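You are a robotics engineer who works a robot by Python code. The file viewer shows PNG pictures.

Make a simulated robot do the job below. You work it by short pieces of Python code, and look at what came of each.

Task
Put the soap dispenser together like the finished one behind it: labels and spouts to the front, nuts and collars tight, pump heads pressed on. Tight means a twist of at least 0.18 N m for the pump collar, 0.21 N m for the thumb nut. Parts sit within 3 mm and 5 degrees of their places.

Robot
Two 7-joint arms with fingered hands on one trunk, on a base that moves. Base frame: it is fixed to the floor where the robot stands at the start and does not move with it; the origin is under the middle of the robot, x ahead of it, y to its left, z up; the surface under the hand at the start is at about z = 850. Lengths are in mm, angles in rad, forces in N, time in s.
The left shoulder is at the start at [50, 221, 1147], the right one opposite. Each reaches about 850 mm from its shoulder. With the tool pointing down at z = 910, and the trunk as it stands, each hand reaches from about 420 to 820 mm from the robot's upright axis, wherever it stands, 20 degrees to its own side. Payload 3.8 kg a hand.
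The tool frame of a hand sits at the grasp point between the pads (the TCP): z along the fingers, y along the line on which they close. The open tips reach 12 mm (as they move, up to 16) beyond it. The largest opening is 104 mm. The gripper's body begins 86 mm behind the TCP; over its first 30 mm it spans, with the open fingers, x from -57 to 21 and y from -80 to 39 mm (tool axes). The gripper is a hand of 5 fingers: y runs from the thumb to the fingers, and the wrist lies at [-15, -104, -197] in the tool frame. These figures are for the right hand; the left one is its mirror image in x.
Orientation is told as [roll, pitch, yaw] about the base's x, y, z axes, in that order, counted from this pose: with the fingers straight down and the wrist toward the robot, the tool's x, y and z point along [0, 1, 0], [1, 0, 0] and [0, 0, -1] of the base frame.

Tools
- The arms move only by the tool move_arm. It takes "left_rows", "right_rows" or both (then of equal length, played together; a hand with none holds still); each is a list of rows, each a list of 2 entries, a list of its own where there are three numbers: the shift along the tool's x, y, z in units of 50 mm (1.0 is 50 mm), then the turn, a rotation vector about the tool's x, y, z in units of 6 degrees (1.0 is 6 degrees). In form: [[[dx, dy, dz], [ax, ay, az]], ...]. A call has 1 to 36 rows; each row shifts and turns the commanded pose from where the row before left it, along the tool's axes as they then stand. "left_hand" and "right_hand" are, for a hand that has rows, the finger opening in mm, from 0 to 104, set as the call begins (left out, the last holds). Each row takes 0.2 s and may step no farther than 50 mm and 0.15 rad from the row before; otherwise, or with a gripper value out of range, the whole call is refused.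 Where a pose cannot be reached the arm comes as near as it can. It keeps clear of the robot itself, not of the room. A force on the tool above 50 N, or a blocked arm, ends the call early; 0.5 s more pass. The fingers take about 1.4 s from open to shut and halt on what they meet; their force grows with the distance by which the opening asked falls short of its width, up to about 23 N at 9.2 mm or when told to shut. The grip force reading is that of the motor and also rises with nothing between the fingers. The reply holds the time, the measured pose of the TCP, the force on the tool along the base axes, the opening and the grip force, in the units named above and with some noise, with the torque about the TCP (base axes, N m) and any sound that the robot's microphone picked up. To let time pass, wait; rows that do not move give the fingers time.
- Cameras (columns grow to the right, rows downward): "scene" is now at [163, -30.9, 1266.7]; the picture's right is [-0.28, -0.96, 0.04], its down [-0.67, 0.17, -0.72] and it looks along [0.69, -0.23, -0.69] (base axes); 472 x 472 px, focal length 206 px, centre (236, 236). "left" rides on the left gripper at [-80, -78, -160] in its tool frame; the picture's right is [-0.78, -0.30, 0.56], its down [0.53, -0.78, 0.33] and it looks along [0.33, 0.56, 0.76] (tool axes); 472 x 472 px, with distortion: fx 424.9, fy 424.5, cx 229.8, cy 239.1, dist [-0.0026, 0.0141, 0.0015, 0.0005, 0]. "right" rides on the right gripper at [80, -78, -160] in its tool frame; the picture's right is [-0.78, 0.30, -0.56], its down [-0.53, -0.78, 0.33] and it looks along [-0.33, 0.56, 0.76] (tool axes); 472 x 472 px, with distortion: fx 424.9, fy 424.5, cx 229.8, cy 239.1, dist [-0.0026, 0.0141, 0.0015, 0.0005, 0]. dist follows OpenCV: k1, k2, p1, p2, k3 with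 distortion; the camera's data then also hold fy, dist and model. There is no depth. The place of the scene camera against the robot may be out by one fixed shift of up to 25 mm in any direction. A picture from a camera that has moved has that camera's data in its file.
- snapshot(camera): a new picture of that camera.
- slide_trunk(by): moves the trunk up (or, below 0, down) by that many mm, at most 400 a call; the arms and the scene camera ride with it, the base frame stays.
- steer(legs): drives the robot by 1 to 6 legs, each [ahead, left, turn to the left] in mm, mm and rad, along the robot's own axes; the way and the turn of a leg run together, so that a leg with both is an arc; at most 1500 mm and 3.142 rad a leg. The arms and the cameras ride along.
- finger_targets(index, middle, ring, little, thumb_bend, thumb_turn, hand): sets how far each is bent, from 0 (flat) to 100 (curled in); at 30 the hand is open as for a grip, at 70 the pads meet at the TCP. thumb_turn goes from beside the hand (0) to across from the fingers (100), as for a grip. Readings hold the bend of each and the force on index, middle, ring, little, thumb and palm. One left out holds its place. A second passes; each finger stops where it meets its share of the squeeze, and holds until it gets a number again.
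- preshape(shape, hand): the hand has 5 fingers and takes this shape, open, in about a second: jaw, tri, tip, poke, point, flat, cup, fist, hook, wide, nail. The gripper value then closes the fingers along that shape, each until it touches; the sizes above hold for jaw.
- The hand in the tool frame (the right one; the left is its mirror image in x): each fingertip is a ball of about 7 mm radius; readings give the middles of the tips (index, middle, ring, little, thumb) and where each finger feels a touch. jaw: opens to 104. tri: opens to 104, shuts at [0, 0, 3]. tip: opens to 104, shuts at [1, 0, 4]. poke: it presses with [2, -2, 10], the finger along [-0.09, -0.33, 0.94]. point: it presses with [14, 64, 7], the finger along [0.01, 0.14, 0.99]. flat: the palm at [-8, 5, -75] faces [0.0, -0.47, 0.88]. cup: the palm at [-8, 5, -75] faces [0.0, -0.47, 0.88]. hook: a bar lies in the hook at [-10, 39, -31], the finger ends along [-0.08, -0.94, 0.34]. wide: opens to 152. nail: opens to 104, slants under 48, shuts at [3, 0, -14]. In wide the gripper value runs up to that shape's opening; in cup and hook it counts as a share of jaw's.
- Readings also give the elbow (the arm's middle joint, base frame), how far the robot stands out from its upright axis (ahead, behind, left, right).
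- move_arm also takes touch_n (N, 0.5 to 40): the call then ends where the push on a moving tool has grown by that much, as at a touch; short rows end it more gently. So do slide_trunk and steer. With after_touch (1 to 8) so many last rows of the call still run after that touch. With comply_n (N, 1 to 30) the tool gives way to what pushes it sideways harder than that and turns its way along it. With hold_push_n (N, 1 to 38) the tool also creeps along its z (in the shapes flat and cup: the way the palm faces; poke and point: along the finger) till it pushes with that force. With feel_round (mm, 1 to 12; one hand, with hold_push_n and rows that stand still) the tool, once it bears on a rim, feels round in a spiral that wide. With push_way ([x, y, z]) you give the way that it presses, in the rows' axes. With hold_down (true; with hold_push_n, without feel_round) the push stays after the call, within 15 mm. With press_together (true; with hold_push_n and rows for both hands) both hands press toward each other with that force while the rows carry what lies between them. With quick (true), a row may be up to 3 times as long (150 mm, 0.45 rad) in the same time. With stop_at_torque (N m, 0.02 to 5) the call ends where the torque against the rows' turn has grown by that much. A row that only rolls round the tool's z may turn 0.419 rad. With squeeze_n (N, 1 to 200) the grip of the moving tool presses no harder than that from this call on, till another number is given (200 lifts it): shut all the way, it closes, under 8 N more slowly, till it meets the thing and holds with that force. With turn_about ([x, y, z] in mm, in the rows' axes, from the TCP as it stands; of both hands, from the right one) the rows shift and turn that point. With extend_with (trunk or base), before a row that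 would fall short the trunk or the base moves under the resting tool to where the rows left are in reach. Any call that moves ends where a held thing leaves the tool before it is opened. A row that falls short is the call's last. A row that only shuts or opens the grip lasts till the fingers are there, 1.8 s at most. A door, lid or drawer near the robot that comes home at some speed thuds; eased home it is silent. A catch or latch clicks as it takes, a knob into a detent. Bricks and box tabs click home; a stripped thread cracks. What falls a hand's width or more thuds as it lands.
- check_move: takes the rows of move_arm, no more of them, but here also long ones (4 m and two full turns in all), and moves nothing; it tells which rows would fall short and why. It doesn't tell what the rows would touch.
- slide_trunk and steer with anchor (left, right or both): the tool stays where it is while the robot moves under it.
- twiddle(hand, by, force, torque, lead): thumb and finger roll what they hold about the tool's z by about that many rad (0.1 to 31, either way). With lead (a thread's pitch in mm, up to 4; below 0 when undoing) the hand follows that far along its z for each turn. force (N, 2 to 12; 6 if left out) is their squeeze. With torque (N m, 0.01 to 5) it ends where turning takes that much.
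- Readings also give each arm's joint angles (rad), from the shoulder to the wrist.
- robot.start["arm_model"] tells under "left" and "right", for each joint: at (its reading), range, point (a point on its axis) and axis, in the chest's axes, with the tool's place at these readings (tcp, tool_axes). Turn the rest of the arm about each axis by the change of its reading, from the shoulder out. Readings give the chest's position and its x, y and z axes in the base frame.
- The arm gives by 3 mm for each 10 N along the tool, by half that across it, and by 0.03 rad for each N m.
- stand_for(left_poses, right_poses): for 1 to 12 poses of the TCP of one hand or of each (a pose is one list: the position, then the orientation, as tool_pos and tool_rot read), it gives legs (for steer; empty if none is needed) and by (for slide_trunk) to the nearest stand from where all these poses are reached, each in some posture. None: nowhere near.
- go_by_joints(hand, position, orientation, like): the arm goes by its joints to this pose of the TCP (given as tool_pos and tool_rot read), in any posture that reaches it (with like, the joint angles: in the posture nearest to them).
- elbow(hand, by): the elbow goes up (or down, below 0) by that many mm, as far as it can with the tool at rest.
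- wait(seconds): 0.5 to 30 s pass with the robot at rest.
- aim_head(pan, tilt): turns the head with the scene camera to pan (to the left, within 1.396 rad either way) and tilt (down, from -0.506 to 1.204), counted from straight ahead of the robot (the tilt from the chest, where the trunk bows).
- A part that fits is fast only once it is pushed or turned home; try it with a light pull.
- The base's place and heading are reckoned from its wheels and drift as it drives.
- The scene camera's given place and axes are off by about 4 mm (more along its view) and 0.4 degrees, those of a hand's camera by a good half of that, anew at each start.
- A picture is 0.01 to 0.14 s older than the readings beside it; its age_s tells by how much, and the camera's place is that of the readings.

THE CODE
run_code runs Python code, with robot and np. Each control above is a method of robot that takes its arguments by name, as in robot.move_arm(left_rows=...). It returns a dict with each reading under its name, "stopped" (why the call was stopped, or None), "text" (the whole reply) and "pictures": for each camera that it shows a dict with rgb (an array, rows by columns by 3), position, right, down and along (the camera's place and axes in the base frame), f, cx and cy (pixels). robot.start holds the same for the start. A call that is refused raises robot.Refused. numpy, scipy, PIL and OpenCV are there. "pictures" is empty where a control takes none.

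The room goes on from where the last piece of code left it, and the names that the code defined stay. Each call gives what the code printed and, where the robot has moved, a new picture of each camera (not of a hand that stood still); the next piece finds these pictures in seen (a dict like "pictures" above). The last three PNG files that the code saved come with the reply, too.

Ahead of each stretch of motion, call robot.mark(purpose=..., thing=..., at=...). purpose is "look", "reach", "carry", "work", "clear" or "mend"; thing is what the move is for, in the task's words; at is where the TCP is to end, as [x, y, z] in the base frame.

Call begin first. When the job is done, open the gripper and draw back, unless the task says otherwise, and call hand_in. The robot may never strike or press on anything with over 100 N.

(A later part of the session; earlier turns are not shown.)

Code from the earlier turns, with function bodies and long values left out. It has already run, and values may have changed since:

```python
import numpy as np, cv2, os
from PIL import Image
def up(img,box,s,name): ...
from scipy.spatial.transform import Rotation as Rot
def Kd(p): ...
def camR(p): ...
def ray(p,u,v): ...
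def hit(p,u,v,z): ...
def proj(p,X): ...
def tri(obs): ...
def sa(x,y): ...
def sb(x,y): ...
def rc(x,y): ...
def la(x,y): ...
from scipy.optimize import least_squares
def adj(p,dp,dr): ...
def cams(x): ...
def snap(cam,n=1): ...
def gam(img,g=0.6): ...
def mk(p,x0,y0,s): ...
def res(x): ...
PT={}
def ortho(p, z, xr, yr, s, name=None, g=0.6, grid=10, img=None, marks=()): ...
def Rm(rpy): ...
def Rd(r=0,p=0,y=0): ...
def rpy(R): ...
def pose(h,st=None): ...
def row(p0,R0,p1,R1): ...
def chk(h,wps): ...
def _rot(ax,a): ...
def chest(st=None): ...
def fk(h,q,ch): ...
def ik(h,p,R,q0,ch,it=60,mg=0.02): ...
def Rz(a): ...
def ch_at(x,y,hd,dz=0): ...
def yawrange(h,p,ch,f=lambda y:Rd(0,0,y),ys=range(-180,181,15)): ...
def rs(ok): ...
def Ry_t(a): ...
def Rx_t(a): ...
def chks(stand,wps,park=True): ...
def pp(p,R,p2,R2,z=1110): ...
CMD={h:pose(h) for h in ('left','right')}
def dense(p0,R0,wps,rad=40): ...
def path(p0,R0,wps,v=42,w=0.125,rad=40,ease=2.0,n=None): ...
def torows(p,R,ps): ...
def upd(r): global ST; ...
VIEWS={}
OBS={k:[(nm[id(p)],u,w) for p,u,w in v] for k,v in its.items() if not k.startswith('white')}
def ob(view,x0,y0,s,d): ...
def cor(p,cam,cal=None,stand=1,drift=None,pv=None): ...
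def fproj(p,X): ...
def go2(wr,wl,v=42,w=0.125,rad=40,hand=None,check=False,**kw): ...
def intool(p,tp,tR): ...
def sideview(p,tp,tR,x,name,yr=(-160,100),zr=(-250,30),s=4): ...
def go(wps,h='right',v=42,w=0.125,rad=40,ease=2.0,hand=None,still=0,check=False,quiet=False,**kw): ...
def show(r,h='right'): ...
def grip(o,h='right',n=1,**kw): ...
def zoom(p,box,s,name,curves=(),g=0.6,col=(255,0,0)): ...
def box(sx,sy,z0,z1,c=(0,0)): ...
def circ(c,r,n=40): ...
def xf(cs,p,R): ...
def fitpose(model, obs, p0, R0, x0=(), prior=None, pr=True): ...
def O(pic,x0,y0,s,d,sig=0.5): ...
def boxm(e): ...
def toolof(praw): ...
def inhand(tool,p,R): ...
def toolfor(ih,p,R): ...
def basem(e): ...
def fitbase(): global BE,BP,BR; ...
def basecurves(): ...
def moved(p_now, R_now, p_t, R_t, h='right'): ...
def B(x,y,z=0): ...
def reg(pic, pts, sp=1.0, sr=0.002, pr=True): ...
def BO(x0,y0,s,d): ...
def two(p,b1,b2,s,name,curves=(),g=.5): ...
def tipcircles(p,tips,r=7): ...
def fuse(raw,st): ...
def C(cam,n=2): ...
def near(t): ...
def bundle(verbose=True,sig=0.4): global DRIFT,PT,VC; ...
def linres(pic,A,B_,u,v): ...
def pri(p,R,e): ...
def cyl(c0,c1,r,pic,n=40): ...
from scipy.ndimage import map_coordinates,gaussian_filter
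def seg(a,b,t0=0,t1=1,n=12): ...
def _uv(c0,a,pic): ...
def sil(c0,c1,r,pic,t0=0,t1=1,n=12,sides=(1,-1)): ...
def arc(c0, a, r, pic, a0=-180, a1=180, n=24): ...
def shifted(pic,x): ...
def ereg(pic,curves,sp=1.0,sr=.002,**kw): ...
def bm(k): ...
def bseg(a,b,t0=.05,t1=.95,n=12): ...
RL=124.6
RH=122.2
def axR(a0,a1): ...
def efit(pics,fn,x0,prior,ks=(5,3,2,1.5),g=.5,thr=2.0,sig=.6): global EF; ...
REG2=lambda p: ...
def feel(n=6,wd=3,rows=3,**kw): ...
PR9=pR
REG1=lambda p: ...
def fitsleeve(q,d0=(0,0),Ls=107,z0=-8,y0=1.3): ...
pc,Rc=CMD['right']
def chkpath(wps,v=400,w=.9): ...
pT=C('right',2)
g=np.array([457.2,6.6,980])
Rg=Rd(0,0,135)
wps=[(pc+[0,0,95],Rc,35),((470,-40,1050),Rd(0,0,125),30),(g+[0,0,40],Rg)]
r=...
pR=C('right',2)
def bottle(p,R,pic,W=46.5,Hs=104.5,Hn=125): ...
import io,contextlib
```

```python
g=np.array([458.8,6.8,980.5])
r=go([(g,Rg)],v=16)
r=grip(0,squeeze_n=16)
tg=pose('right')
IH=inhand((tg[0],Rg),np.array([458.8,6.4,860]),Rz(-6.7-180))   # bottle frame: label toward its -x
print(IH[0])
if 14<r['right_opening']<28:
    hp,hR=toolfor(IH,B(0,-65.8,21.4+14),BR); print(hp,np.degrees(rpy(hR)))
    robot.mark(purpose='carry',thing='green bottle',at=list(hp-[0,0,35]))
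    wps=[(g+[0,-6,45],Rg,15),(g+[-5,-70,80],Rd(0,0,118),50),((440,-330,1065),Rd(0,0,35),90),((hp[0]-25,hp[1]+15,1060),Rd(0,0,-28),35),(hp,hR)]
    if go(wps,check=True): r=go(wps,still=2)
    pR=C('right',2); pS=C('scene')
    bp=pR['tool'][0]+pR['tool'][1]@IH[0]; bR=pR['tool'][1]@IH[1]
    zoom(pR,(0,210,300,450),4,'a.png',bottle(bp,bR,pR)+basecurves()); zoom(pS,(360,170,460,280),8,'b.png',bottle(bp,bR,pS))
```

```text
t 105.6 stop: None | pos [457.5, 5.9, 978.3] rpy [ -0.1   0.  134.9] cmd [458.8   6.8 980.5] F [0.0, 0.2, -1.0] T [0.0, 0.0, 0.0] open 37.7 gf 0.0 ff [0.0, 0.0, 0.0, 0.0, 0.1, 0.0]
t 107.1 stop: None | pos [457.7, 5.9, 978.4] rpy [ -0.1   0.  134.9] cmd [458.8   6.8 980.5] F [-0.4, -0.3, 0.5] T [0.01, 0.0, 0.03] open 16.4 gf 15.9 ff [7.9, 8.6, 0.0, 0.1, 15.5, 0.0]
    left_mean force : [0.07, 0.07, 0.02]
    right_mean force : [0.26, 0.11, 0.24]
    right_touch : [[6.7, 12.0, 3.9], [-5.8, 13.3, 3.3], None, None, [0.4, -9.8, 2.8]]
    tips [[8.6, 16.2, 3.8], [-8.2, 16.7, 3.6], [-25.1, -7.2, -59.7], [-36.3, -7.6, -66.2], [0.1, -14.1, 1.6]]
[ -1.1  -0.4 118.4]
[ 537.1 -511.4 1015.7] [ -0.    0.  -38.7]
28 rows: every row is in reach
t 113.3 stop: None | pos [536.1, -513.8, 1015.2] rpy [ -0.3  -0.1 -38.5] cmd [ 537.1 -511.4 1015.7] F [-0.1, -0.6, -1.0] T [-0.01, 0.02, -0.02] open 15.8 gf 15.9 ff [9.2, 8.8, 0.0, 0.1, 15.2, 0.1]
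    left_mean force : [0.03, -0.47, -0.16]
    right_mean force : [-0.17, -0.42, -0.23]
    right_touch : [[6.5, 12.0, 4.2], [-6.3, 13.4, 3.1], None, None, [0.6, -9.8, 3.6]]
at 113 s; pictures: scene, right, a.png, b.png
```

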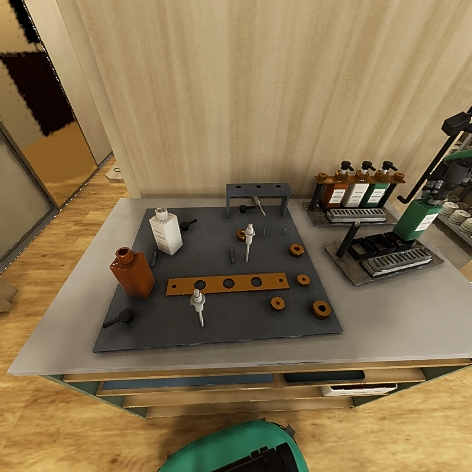

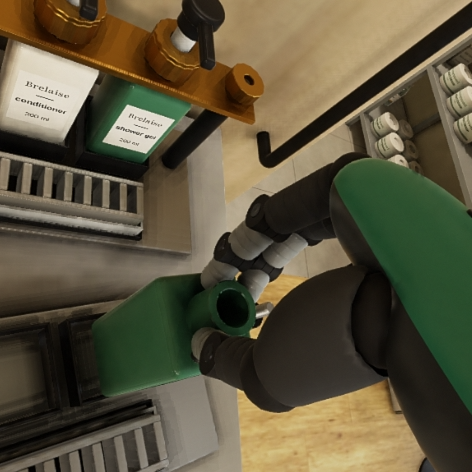

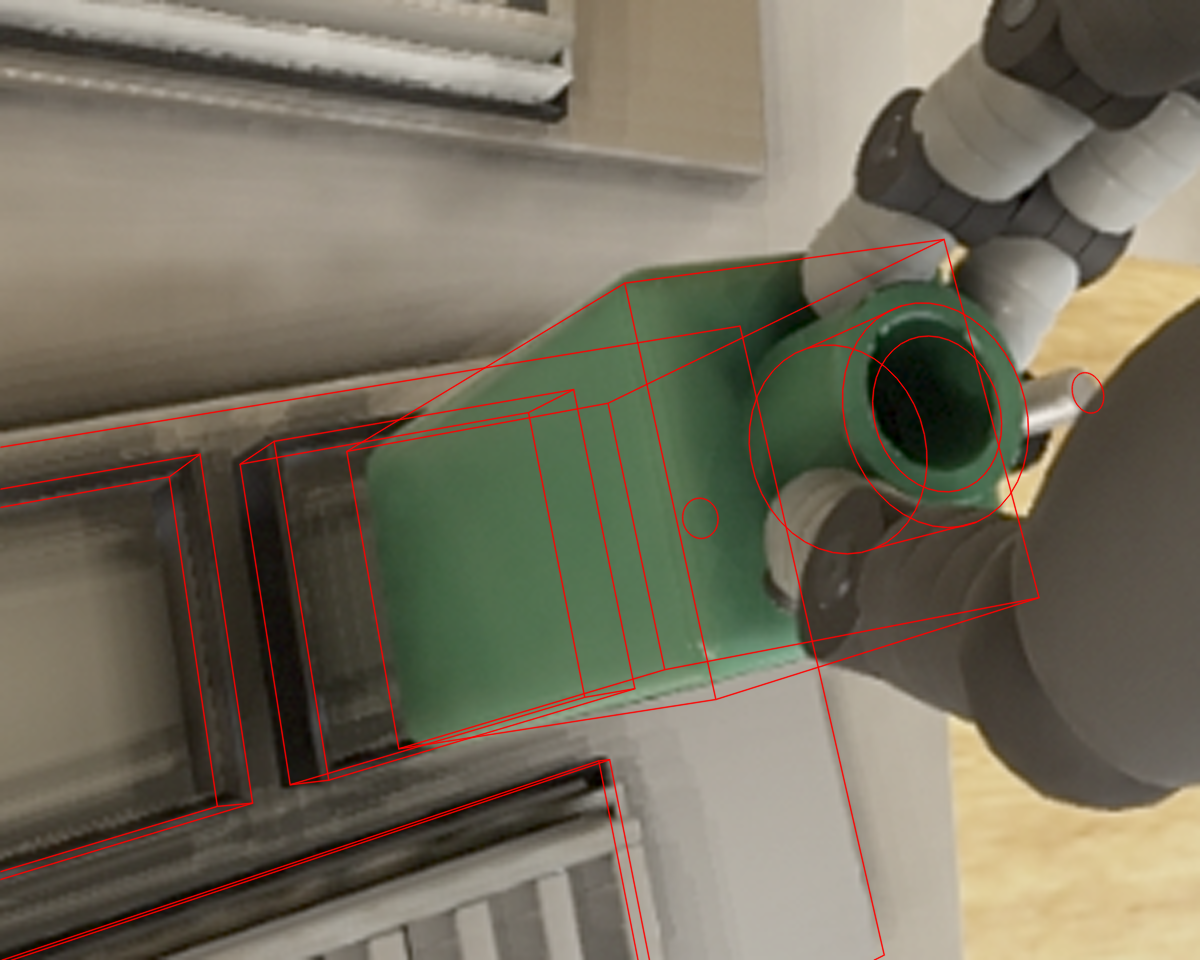

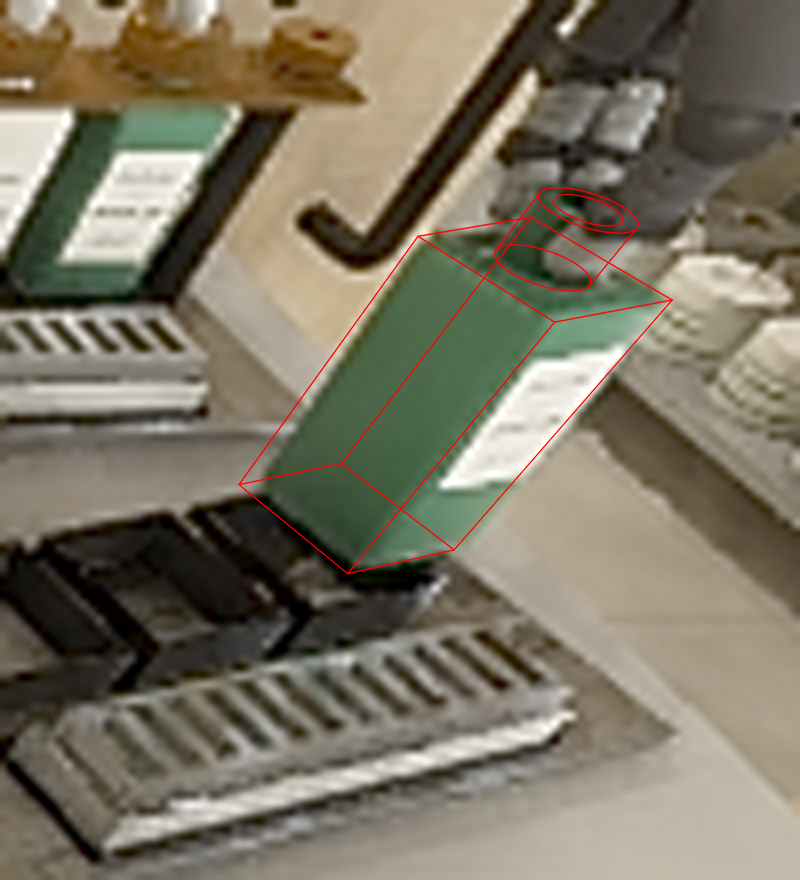

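```python
def rbox_sil(p,R,pic,W,Hs,rc,n=14):
    h=np.array([W/2-rc,W/2-rc,Hs/2-rc]); c0=np.array([0,0,Hs/2]); cam=R.T@(pic['position']-p); out=[]
    for ax in range(3):
        j,k=[a for a in range(3) if a!=ax]
        for sj in (-1,1):
            for sk in (-1,1):
                m=c0.copy(); m[j]+=sj*h[j]; m[k]+=sk*h[k]; a=np.eye(3)[ax]; d=cam-m; d-=a*(d@a); D=np.linalg.norm(d); v=d/D; u=np.cross(a,v); kk=rc/D
                out.append((ax,j,k,sj,sk,m,a,[s_*np.sqrt(1-kk*kk)*u+kk*v for s_ in (1,-1)]))
    return out,h
def fitbottle(pics,p0,R0,dims=(46.3,104.5,4.,125.,12.4,8.6),dsig=(.05,.1,.05,.1,.03,.05),psig=(2,2,1),rsig=(.03,.03,.06),ks=(6,3,2,1.5)):
    sel=[]
    for pic in pics:
        o,h=rbox_sil(p0,R0,pic,*dims[:3]); s_=[]
        for i,(ax,j,k,sj,sk,m,a,us) in enumerate(o):
            for t,u in enumerate(us):
                if u[j]*sj>=-.02 and u[k]*sk>=-.02: s_.append((i,t))
        sel.append(s_)
    def un(x):
        Q=Rot.from_rotvec(x[3:6]).as_matrix(); piv=p0+R0@[0,0,118]; return piv+Q@(p0-piv)+x[:3],Q@R0,x[6:]
    def fn(x):
        p,R,(W,Hs,rc,Hn,rn,rb)=un(x); cs=[]
        for pi,pic in enumerate(pics):
            o,h=rbox_sil(p,R,pic,W,Hs,rc)
            for i,t in sel[pi]:
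                ax,j,k,sj,sk,m,a,us=o[i]; cs.append((pi,seg(m-a*h[ax],m+a*h[ax],.04,.96,18 if ax==2 else 12)@R.T+p+R@us[t]*rc))
            if pi==0 and 'tool' in pic: cs+=[(pi,arc(p+R@[0,0,Hn],R[:,2],rb,pic)),(pi,arc(p+R@[0,0,Hn],R[:,2],rn,pic,110,250,12))]
        return cs
    x=efit(pics,fn,np.r_[np.zeros(6),dims],lambda x:np.r_[x[:3]/psig,x[3:6]/rsig,(x[6:]-dims)/dsig],ks=ks)
    p,R,d=un(x); print('  bottle',p,Rot.from_matrix(R).as_euler('xyz',degrees=True),d); return p,R,d
_efit=efit
HANDPOLY=np.array([(199,262),(250,192),(330,152),(472,148),(472,472),(300,425),(243,400),(192,378),(188,335),(205,323),(235,338),(256,336),(262,312),(268,300),(248,280),(222,283),(212,293),(199,290)],np.float32)
def masked(p,poly=HANDPOLY):
    m=np.zeros((472,472),np.uint8); cv2.fillPoly(m,[np.round(poly).astype(np.int32)],1); q=dict(p); q['mask']=m; return q
def efit(pics,fn,x0,prior,ks=(5,3,2,1.5),g=.5,thr=2.0,sig=.6):
    ims=[gaussian_filter(255*(p['rgb']/255.)**g,(0.6,0.6,0)) for p in pics]; x=np.array(x0,float)
    for k0 in ks:
        M=[]
        for i,cv_ in fn(x):
            k=k0 if pics[i]['f']>300 else max(1.25,round(k0*2)/4)
            uv=fproj(pics[i],cv_); t=np.gradient(uv,axis=0); t/=np.linalg.norm(t,axis=1)[:,None]+1e-9; n=np.c_[-t[:,1],t[:,0]]
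            s=np.arange(-k-.5,k+.51,.25); pts=uv[:,None]+s[None,:,None]*n[:,None]
            prof=sum(np.stack([map_coordinates(ims[i][...,c_],[pts[...,1]+o*t[:,1:2],pts[...,0]+o*t[:,0:1]],order=1,mode='nearest') for c_ in range(3)],-1) for o in (-1,0,1))/3
            gr=np.linalg.norm(prof[:,4:]-prof[:,:-4],axis=2); ss=s[2:-2]
            j=(gr*np.exp(-.5*(ss/(k*1.2))**2)).argmax(1); ii=np.arange(len(uv)); jj=np.clip(j,1,len(ss)-2)
            for _ in range(3): jj=np.clip(jj+(gr[ii,jj+1]>gr[ii,jj])*1-(gr[ii,jj-1]>gr[ii,jj])*1,1,len(ss)-2)
            a,b,c_=gr[ii,jj-1],gr[ii,jj],gr[ii,jj+1]; off=np.clip(.5*(a-c_)/(a-2*b+c_-1e-9),-1,1)*.25
            ok=(b>thr)&(b>=a)&(b>=c_)&(uv>2).all(1)&(uv<469).all(1)
            if 'mask' in pics[i]: iu=np.clip(np.round(uv).astype(int),0,471); ok&=pics[i]['mask'][iu[:,1],iu[:,0]]==0
            M.append((uv+n*(ss[jj]+off)[:,None],n,ok*np.minimum(1,b/(4*thr))))
        w0=np.concatenate([m[2] for m in M])
        def d_(x): return np.concatenate([((fproj(pics[i],cv_)-m[0])*m[1]).sum(1) for (i,cv_),m in zip(fn(x),M)])
        for c_ in (k0*.6,k0*.35,k0*.3):
            w=w0/np.sqrt(1+(d_(x)/c_)**2)/sig
            x=least_squares(lambda x:np.r_[d_(x)*w,prior(x)],x,x_scale='jac',max_nfev=4).x
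    global EF,EFS
    EFS=[[c_ for i,c_ in fn(x) if i==j] for j in range(len(pics))]; EF=EFS[0]; e=d_(x)[w0>0]
    print('efit: %d/%d pts, median |res| %.2f px, within .7px %.0f%%'%(len(e),len(w0),np.median(abs(e)),100*np.mean(abs(e)<.7)))
    return x
# sizes from the standing bottle, seen by two cameras
pa=masked(VC['R10'],np.array([(178,352),(260,340),(330,150),(472,150),(472,472),(178,410)])); pa['tool']=toolof(VIEWS['R10'][0])
_,_,BD=fitbottle([pa,VC['L0'],VC['S1']],np.array([458,6.5,860.]),Rz(-6.7),dsig=(1,1.5,1,1,.4,.4),psig=(2,2,2),rsig=(.001,.001,.03))
q=ereg(masked(pR),[bseg('p2 BLt','p2 BRt',.4,.95),bseg('p2 BRt','p2 FRt'),bseg('p3 BLb','p3 FLb'),bseg('fr BLt','fr BRt',.6,.98),bseg('b BL','b BR',.5,.7),bseg('b BR','b FR',.6,.95),arc(B(0,-RL,RH),[0,0,1],3,pR,100,260,8)],ks=(3,2,1.5),sr=.0015); rc_=EF
def REGS(p): return [bseg('b FL','b BL'),bseg('fr FLb','fr BLb'),bseg('fr FLb','fr FRb',n=20),bseg('b FR','b BR',.05,.5)]+sil(B(0,RL,0),B(0,RL,104),8.8,p,.1,.95)+[arc(B(0,RL,0),[0,0,1],8.8,p,-70,70,6),bseg('p1 FLb','p1 BLb')]
qs=ereg(pS,REGS(pS),sp=1.5,ks=(3,2.5))
bp,bR,_=fitbottle([q,qs],q['tool'][0]+q['tool'][1]@IH[0],q['tool'][1]@IH[1],dims=BD)
print(BR.T@(bp-B(0,-65.8,0)))
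zoom(q,(50,250,280,420),4,'a.png',EFS[0]); zoom(qs,(325,185,455,290),7,'b.png',EFS[1]+REGS(qs));
```

```text
efit: 274/300 pts, median |res| 0.27 px, within .7px 92%
  bottle [458.3   7.2 857.5] [-0.   0.  -7.3] [ 49.1 104.7   6.4 125.7  12.8   8.4]
efit: 61/80 pts, median |res| 0.20 px, within .7px 93%
  reg [-1.  -1.5 -0.6] [-0.03, 0.02, -0.01]
efit: 96/98 pts, median |res| 0.45 px, within .7px 83%
  reg [-0.7  0.8  0.3] [0.03, 0.04, -0.08]
efit: 170/204 pts, median |res| 0.35 px, within .7px 80%
  bottle [ 531.6 -518.8  895. ] [-1.1  2.  -2.8] [ 49.1 104.7   6.5 125.7  12.7   8.4]
[-4.4 -6.8 33.1]
at 113 s; pictures: a.png, b.png
```

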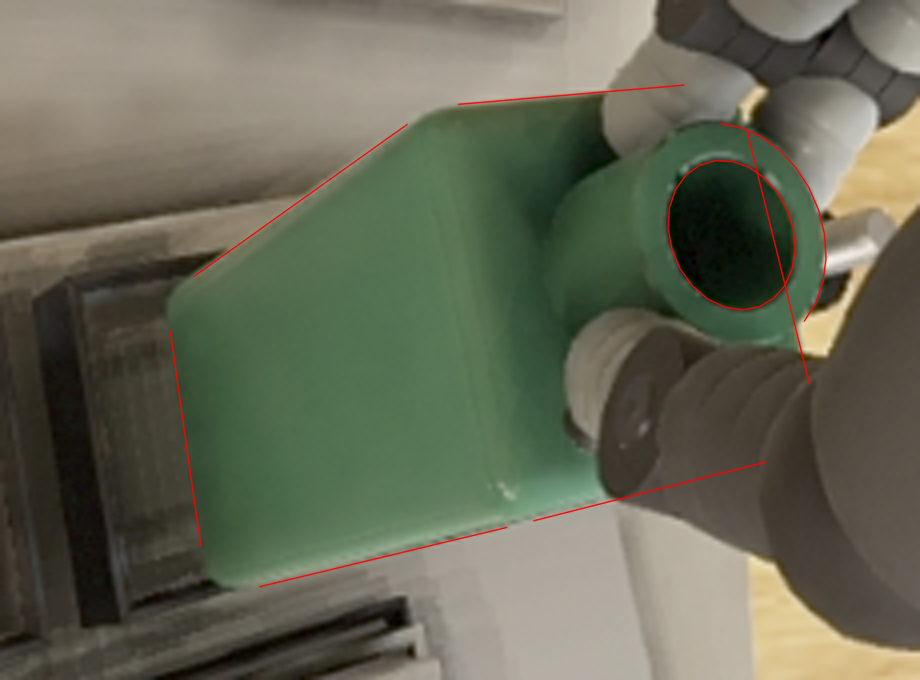

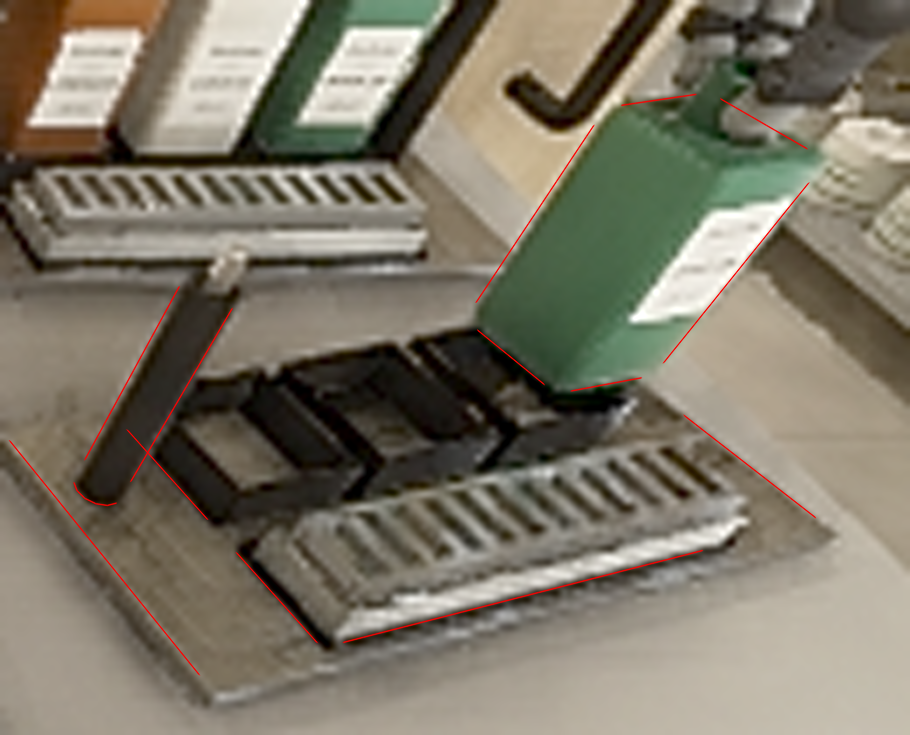

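```python
IH=inhand(q['tool'],bp,bR)
r=go([moved(bp,bR,B(0,-65.8,24.5),BR)],v=6,w=.02,ease=1,still=1)
REG3=lambda p:[bseg('p2 BLt','p2 BRt',.4,.95),bseg('p2 BRt','p2 FRt'),bseg('p3 BLb','p3 FLb'),bseg('fr BLt','fr BRt',.6,.98),bseg('b BL','b BR',.5,.7),bseg('b BR','b FR',.6,.95),arc(B(0,-RL,RH),[0,0,1],3,p,100,260,8)]
def lookbottle(REG,y,show_=True,sbox=(375,185,455,275)):
    global q,qs,bp,bR,IH,pR,pS
    pR=C('right',2); pS=C('scene')
    q=ereg(masked(pR),REG(pR),ks=(3,2,1.5),sr=.0015); qs=ereg(pS,REGS(pS),sp=1.5,ks=(3,2.5))
    bp,bR,_=fitbottle([q,qs],q['tool'][0]+q['tool'][1]@IH[0],q['tool'][1]@IH[1],dims=BD)
    IH=inhand(q['tool'],bp,bR); print('offset',BR.T@(bp-B(0,y,0)),'tool',q['tool'][0])
    if show_:
        a=zoom(q,(20,240,290,440),3.15,None,EFS[0]+REG(q)); b=zoom(qs,sbox,7,None,EFS[1])
        Image.fromarray(np.hstack([a[:630],b[:630]])).save('a.png')
lookbottle(REG3,-65.8)
```

```text
t 114.7 stop: None | pos [536.6, -508.1, 1007.4] rpy [  1.8  -0.7 -36.4] cmd [ 537.1 -506.7 1007.3] F [0.4, -0.2, -0.6] T [0.03, 0.01, 0.0] open 15.8 gf 15.8 ff [9.2, 8.9, 0.1, 0.0, 15.3, 0.1]
    right_touch : [[6.0, 12.4, 3.5], [-5.9, 12.7, 3.9], None, None, [1.3, -10.0, 3.2]]
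efit: 54/80 pts, median |res| 0.28 px, within .7px 91%
  reg [ 1.  -0.9  0.4] [0.0, -0.02, -0.04]
efit: 90/98 pts, median |res| 0.27 px, within .7px 87%
  reg [-0.8  1.   0.5] [0.02, 0.04, -0.09]
efit: 147/234 pts, median |res| 0.24 px, within .7px 83%
  bottle [ 538.2 -510.7  886.1] [ 0.7  0.4 -0.7] [ 49.1 104.7   6.5 125.7  12.8   8.4]
offset [ 2.2  1.3 24.3] tool [ 537.6 -509.6 1008. ]
at 115 s; pictures: scene, right, a.png
```

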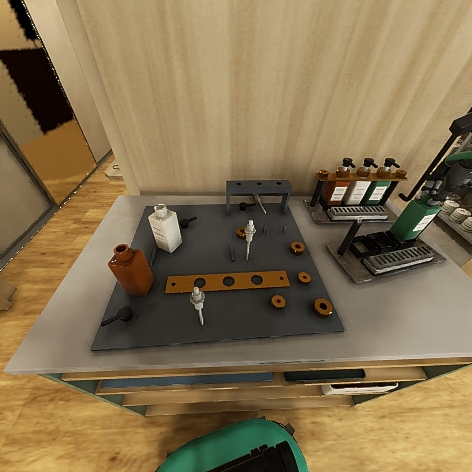

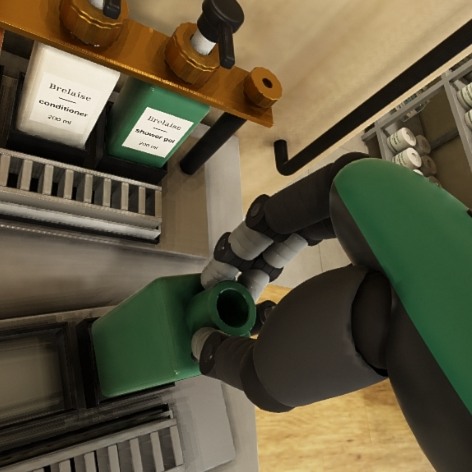

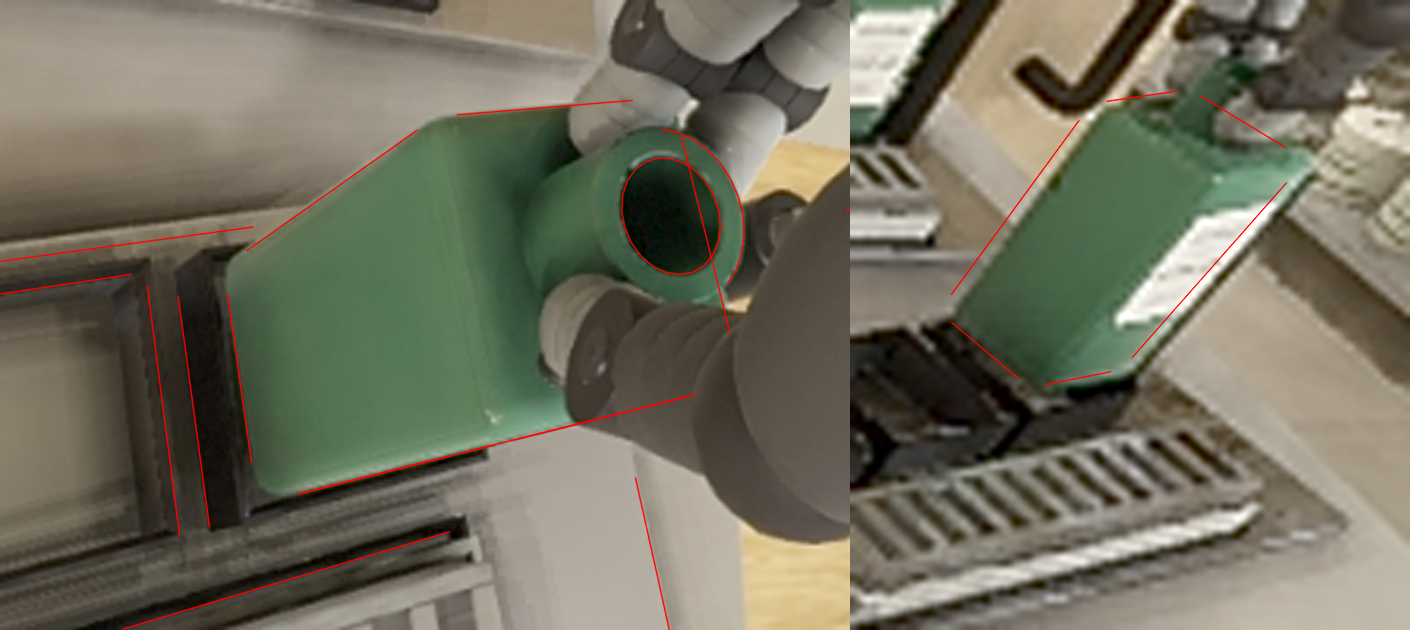

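```python
q=reg(masked(pR),BO(20,240,3.15,{'p2 BRt':(149,260),'p3 BLb':(176,273),'p3 FLb':(212,530),'p2 FRt':(180,536),'fr BRt':(466,516)}))
bp,bR,_=fitbottle([q,qs],q['tool'][0]+q['tool'][1]@IH[0],q['tool'][1]@IH[1],dims=BD)
IH=inhand(q['tool'],bp,bR); print('offset',BR.T@(bp-B(0,-65.8,0)),'tool',q['tool'][0])
a=zoom(q,(20,240,290,440),3.15,None,EFS[0]+basecurves()); b=zoom(qs,(375,185,455,275),7,None,EFS[1]+basecurves()[7:13])
Image.fromarray(np.hstack([a[:630],b[:630]])).save('a.png')
```

```text
reg [-1.2 -0.5 -0.2] [-0.01, 0.01, 0.02] res px [-0.7  0.1  0.5 -0.1  0.  -0.6  0.8  0.6 -0.4  0.2]
efit: 177/234 pts, median |res| 0.23 px, within .7px 85%
  bottle [ 535.9 -510.4  885.4] [ 0.7  0.4 -0.7] [ 49.1 104.7   6.5 125.7  12.8   8.4]
offset [-0.1  1.6 23.5] tool [ 535.4 -509.2 1007.5]
at 115 s; pictures: a.png
```

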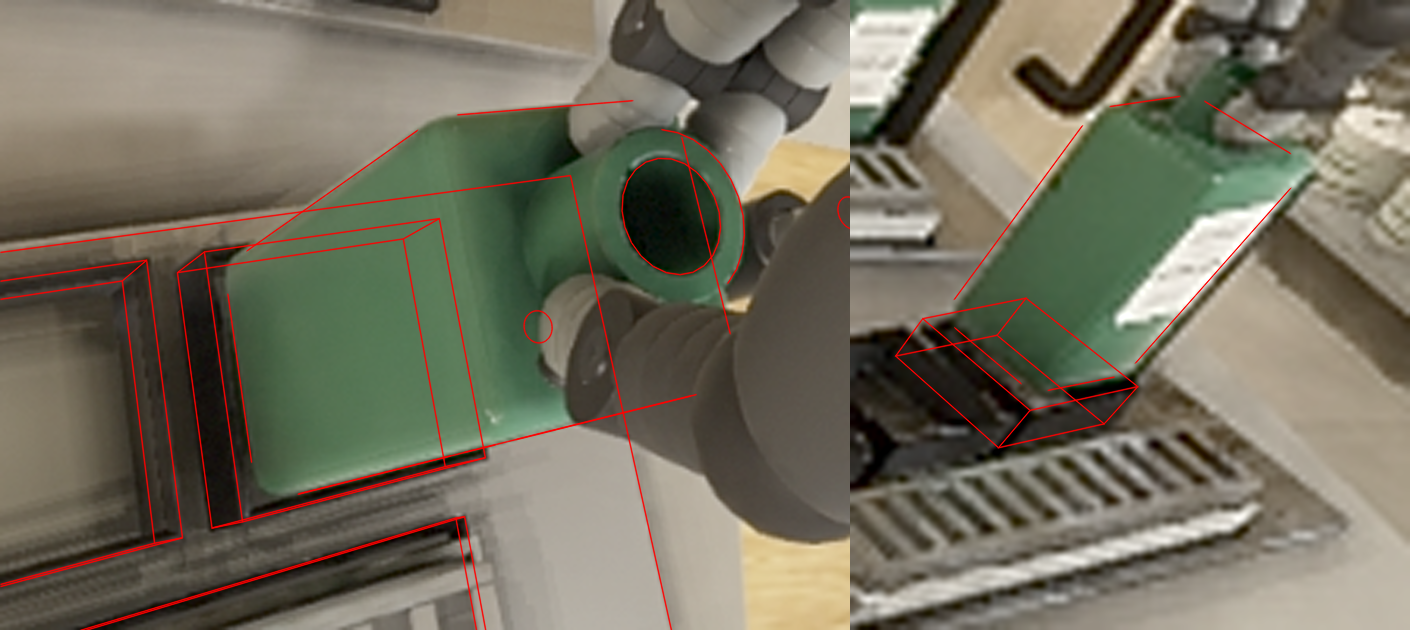

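```python
w1=moved(bp,bR,B(0,-65.6,22),BR); w2=moved(bp,bR,B(0,-65.6,-3),BR)
r=go([(w1[0],w1[1],0),w2],v=3.5,w=.01,ease=.5,touch_n=5)
```

```text
t 117.1 stop: None | pos [534.3, -507.9, 980.1] rpy [  1.5  -1.7 -35.9] cmd [ 536.4 -506.4  980.7] F [-0.1, 0.0, 1.7] T [0.0, -0.03, 0.0] open 15.8 gf 16.1 ff [9.1, 9.5, 0.1, 0.0, 15.8, 0.0]
    right_touch : [[6.9, 11.8, 3.8], [-6.2, 12.8, 3.6], None, None, [1.1, -9.6, 2.7]]
at 117 s; pictures: scene, right
```

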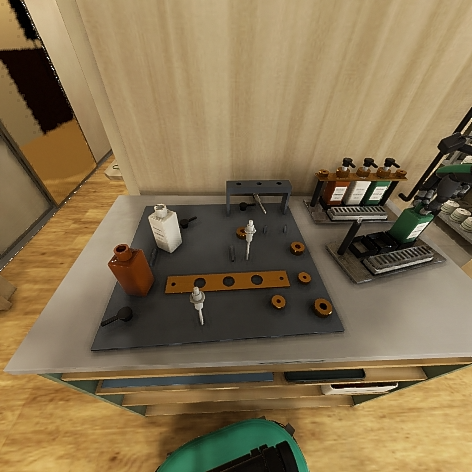

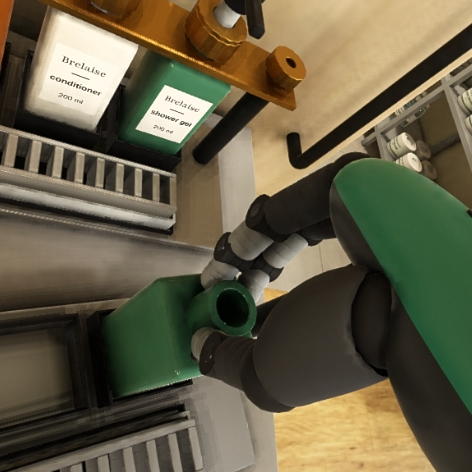

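```python
pc,Rc=CMD['right']
robot.mark(purpose='clear',thing='green bottle',at=list(pc+[0,0,50]))
r=grip(42)
g=np.array([680,113.8,980.]); Rg=Rd(0,0,0)
robot.mark(purpose='reach',thing='white bottle',at=list(g))
wps=[(pc+[0,0,75],Rc,30),(g+[-10,-45,70],Rd(0,0,-2),30),(g+[0,0,35],Rg)]
if go(wps,check=True): r=go(wps); print(r['right_joint angles'],r['right_elbow'])
pR=C('right',2); pS=C('scene'); print(pR['tool'][0])
OPENPOLY=np.array([(203,250),(250,185),(330,150),(472,148),(472,472),(300,440),(243,420),(188,410),(176,372),(196,348),(250,358),(262,325),(278,295),(250,300),(230,285),(205,275)],np.float32)
bp,bR,_=fitbottle([masked(pR,OPENPOLY),pS],np.array([681,113.8,858.5]),Rz(138-180),dims=BD,psig=(2,2,1),rsig=(.002,.002,.06))
zoom(pR,(40,220,300,450),3,'a.png',EFS[0]);
```

```text
t 118.8 stop: None | pos [535.9, -508.7, 980.7] rpy [  1.6  -1.7 -36. ] cmd [ 536.4 -506.4  980.7] F [0.1, -0.5, 0.2] T [0.0, 0.02, 0.0] open 41.8 gf 0.1 ff [0.0, 0.0, 0.1, 0.1, 0.0, 0.0]
    left_mean force : [0.2, -0.36, -0.14]
    right_mean force : [0.09, -0.07, 0.56]
    tips [[9.2, 27.7, 4.1], [-9.3, 27.8, 3.4], [-24.9, -7.4, -55.9], [-36.6, -8.2, -63.3], [-0.3, -29.6, 3.5]]
19 rows: every row is in reach
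t 123.1 stop: None | pos [676.9, 111.9, 1011.1] rpy [-0.1  0.1 -0.1] cmd [ 680.   113.8 1015. ] F [0.7, 0.7, -0.8] T [0.01, 0.03, 0.01] open 41.8 gf 0.1 ff [0.0, 0.1, 0.1, 0.0, 0.0, 0.0]
[1.539, 0.239, -1.196, 1.489, 0.78, -1.607, 1.082] [431.4, -181.9, 1115.0]
[ 677.9  112.2 1012.3]
efit: 190/204 pts, median |res| 0.26 px, within .7px 88%
  bottle [680.8 114.2 858. ] [ -0.    0.  -44.1] [ 49.1 104.7   6.5 125.6  12.8   8.4]
at 123 s; pictures: scene, right, a.png
```

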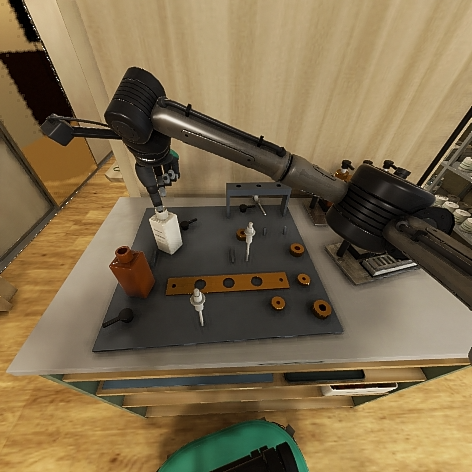

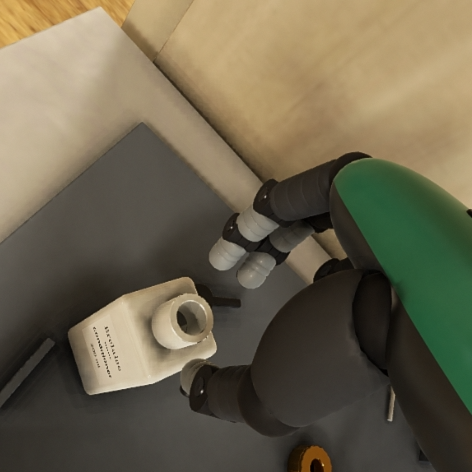

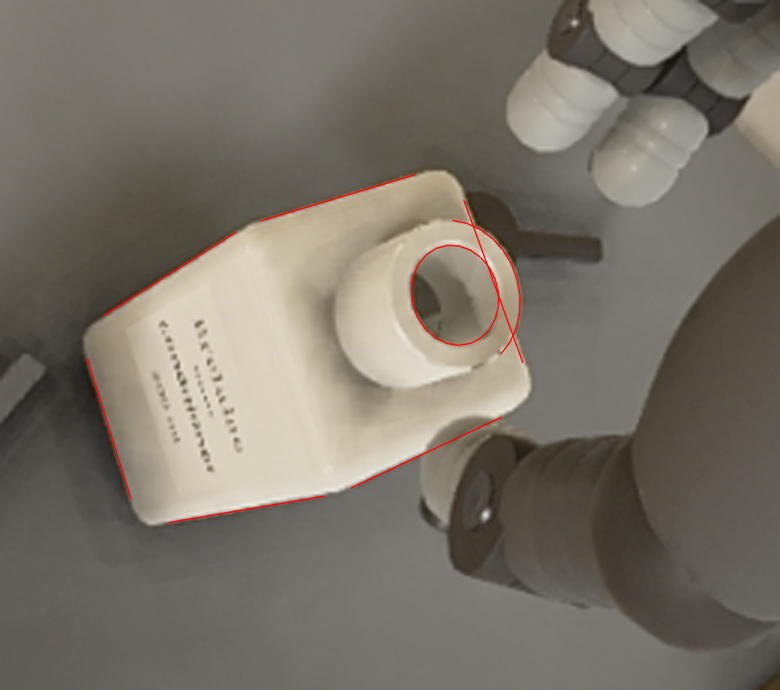

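```python
def anchor(t=None,f=.8):
    t=pose('right')[0] if t is None else t
    CMD['right']=(CMD['right'][0]+f*(t-CMD['right'][0]),CMD['right'][1])
anchor(pR['tool'][0])
g=np.r_[bp[:2]-Rg[:2,1]*1.5,979.5]
r=go([(g,Rg)],v=16)
r=grip(0,squeeze_n=16)
IH=inhand((pose('right')[0],Rg),bp,bR); IH=(np.array([0.3,1.8,IH[0][2]]),IH[1]); print(IH[0])
if 12<r['right_opening']<28:
    hp,hR=toolfor(IH,B(0,0,21.4+8),BR); print(hp,np.degrees(rpy(hR)))
    robot.mark(purpose='carry',thing='white bottle',at=list(hp-[0,0,29]))
    wps=[(g+[-5,0,160],Rg,70),((hp[0],hp[1],1140),hR,55),(hp+[0,0,30],hR,0),(hp,hR)]
    if go(wps,check=True): r=go(wps,still=2)
    pR=C('right',2); pS=C('scene')
    bp=pR['tool'][0]+pR['tool'][1]@IH[0]; bR=pR['tool'][1]@IH[1]
    zoom(pR,(0,200,270,472),4,'a.png',basecurves()[7:]+xf(box(49,49,0,104.7),bp,bR))
```

```text
t 124.3 stop: None | pos [680.3, 114.1, 981.5] rpy [ 0.1  0.1 -0.1] cmd [679.3 114.2 979.5] F [-1.0, -0.2, -0.1] T [-0.01, -0.01, 0.02] open 41.8 gf 0.0 ff [0.1, 0.0, 0.0, 0.0, 0.0, 0.0]
t 126.0 stop: None | pos [680.2, 114.1, 981.3] rpy [-0.1  0.1 -0.1] cmd [679.3 114.2 979.5] F [-0.3, -0.3, 0.0] T [0.0, 0.01, -0.03] open 14.2 gf 11.5 ff [7.6, 5.5, 0.0, 0.0, 14.0, 0.1]
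    left_mean force : [-0.25, 0.01, 0.18]
    right_mean force : [-0.18, 0.15, 0.32]
    right_touch : [[6.8, 8.0, 3.9], [-6.4, 10.9, 3.5], None, None, [-1.2, -12.5, 3.5]]
    tips [[9.8, 12.0, 4.6], [-9.7, 15.2, 4.0], [-24.4, -6.5, -60.4], [-36.3, -8.0, -66.0], [-0.6, -18.7, 3.1]]
[  0.3   1.8 123.3]
[ 535.4 -447.7 1014.6] [ 0.  -0.  43.7]
22 rows: every row is in reach
t 131.1 stop: None | pos [535.4, -448.0, 1015.2] rpy [ 0.   0.1 43.5] cmd [ 535.4 -447.7 1014.6] F [0.4, -0.7, -0.7] T [0.0, -0.01, 0.01] open 14.7 gf 12.0 ff [7.0, 5.4, 0.0, 0.1, 11.0, 0.1]
    left_mean force : [-0.13, -0.33, 0.03]
    right_mean force : [-0.01, -0.33, -0.68]
    right_touch : [[7.6, 8.0, 3.2], [-6.7, 10.7, 3.6], None, None, [0.3, -13.0, 3.3]]
at 131 s; pictures: scene, right, a.png
```

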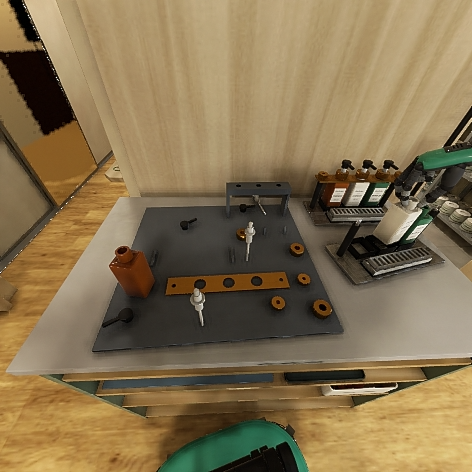

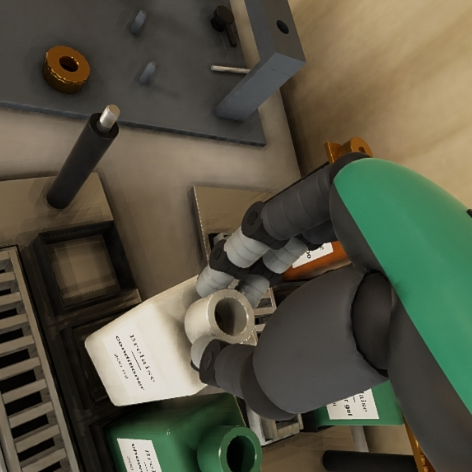

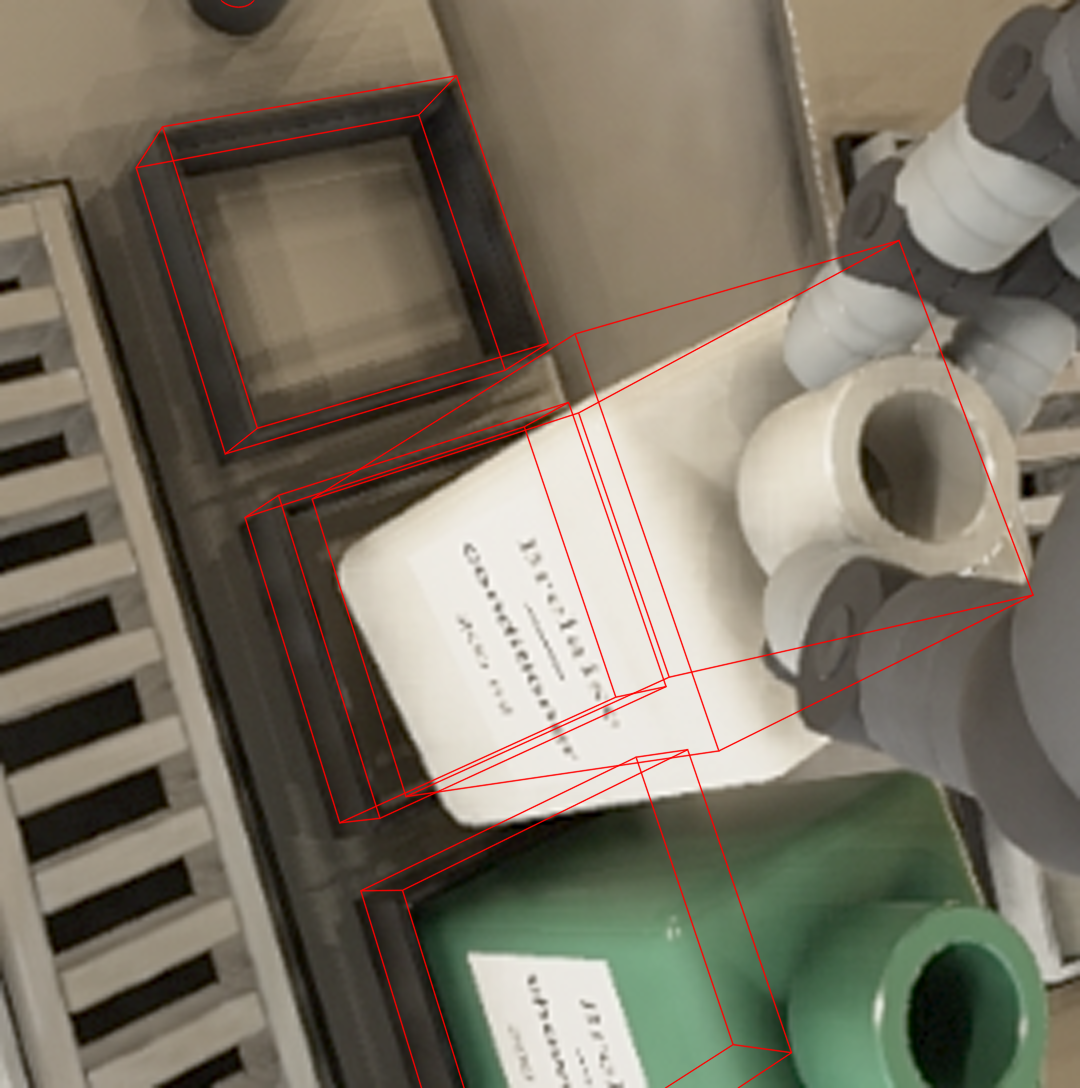

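```python
q=reg(masked(pR),BO(0,200,4,{'p1 BLt':(456,77),'p1 BRt':(546,346),'p1 FLb':(136,168),'p1 FRb':(225,454),'p2 FLb':(245,518),'p3 FLb':(361,890)})+[(B(0,RL,RH),113,111.5)])
qs=ereg(pS,REGS(pS),sp=1.5,ks=(3,2.5))
def guess(q,yaw,dx,dy,tool_xy):
    t,Rr=q['tool']; top=t+Rr@np.r_[tool_xy,IH[0][2]-125.7]; bot=np.r_[top[:2]+[dx,dy],top[2]-125.6]
    return bot,axR(top,bot)@Rz(yaw)
b0,R0_=guess(q,9,0,-5,(0,-2))
bp,bR,_=fitbottle([q,qs],b0,R0_,dims=BD,ks=(10,6,3,2,1.5),psig=(3,3,1.5),rsig=(.06,.06,.15))
IH=inhand(q['tool'],bp,bR); print('offset',BR.T@(bp-B(0,0,0)),'tool',q['tool'][0])
a=zoom(q,(20,240,290,440),3.15,None,EFS[0]); b=zoom(qs,(355,180,435,270),7,None,EFS[1])
Image.fromarray(np.hstack([a[:630],b[:630]])).save('a.png')
```

```text
reg [-0.3  0.   2.5] [-0.03, 0.11, -0.04] res px [-0.4  0.6 -0.1 -0.2  0.1  0.8  0.   0.4 -0.1  0.1 -0.3 -0.3  0.6 -2.6]
efit: 95/98 pts, median |res| 0.48 px, within .7px 86%
  reg [-0.7  0.9  0.4] [0.03, 0.03, -0.09]
efit: 180/204 pts, median |res| 0.25 px, within .7px 87%
  bottle [ 536.  -453.3  894.6] [-1.6  0.   6.7] [ 49.1 104.7   6.4 125.7  12.8   8.4]
offset [-0.4 -7.1 32.8] tool [ 534.8 -447.8 1017.4]
at 131 s; pictures: a.png
```

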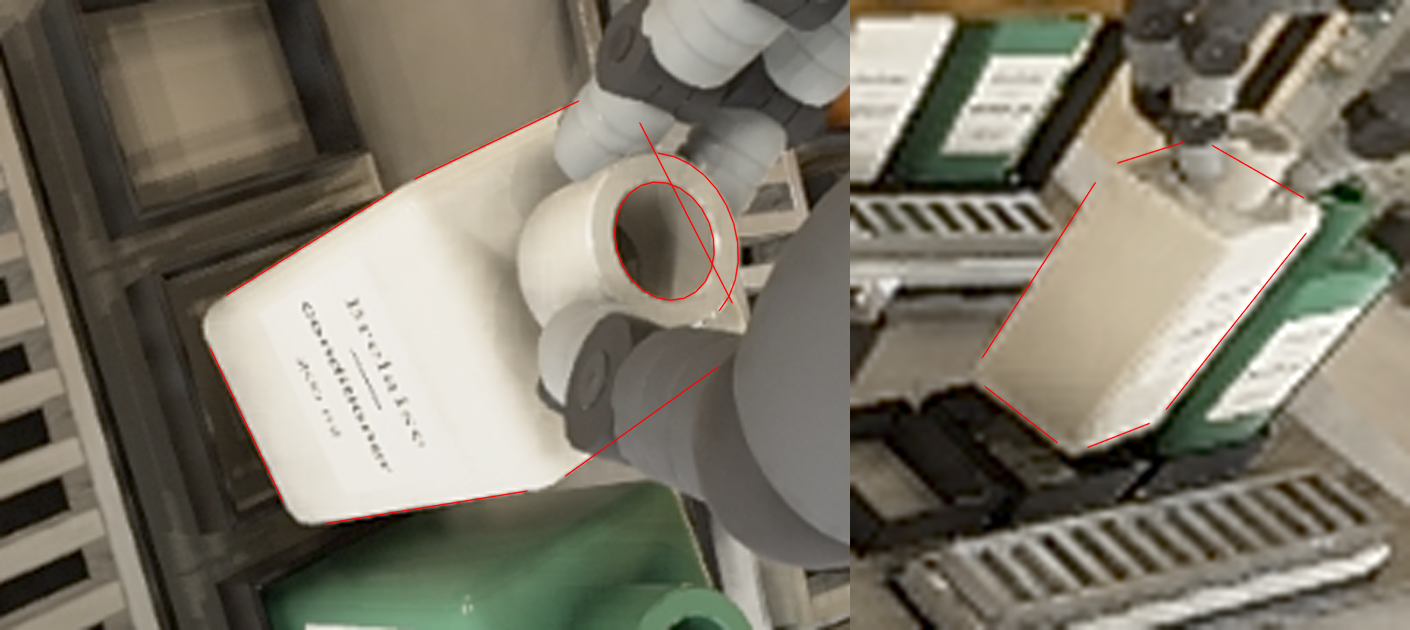

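```python
q=reg(masked(pR),BO(0,200,4,{'p1 BLt':(456,77),'p1 BRt':(546,346),'p1 FLb':(136,168),'p1 FRb':(225,454),'p2 FLb':(245,518),'p3 FLb':(361,890)}))
bp,bR,_=fitbottle([q,qs],bp-[0,0,2],bR,dims=BD)
IH=inhand(q['tool'],bp,bR); print('offset',BR.T@(bp-B(0,0,0)),'tool',q['tool'][0])
r=go([moved(bp,bR,B(0,0,24.5),BR)],v=6,w=.03,ease=1,still=1)
pR=C('right',2); pS=C('scene')
bp=pR['tool'][0]+pR['tool'][1]@IH[0]; bR=pR['tool'][1]@IH[1]
bp,bR,_=fitbottle([masked(pR)],bp,bR,dims=BD); print('offset unregistered',BR.T@(bp-B(0,0,0)))
zoom(pR,(0,200,270,472),3.5,'a.png',basecurves()[7:]+EFS[0]);
```

```text
reg [-0.1  0.   0.5] [-0.0, -0.0, 0.0] res px [-0.  -0.   0.4 -0.5  0.   0.2 -0.   0.1 -0.1 -0.  -0.2  0.2]
efit: 178/204 pts, median |res| 0.21 px, within .7px 95%
  bottle [ 536.3 -453.3  893.4] [-1.6 -0.2  6.7] [ 49.1 104.7   6.5 125.7  12.8   8.4]
offset [-0.  -7.  31.5] tool [ 535.1 -447.8 1015.4]
t 132.7 stop: None | pos [537.9, -445.2, 1008.5] rpy [ 1.3 -0.7 36.7] cmd [ 536.6 -444.1 1007.7] F [0.5, -0.4, 0.4] T [0.06, 0.02, 0.0] open 14.8 gf 11.5 ff [7.9, 4.3, 0.0, 0.0, 10.8, 0.0]
    right_touch : [[6.4, 7.8, 4.1], [-6.6, 10.4, 4.0], None, None, [-0.7, -13.1, 2.8]]
efit: 98/120 pts, median |res| 0.11 px, within .7px 90%
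  bottle [ 538.1 -447.8  886.3] [-0.1 -0.  -0.5] [ 49.1 104.7   6.5 125.7  12.8   8.4]
offset unregistered [ 1.7 -1.6 24.4]
at 133 s; pictures: scene, right, a.png
```

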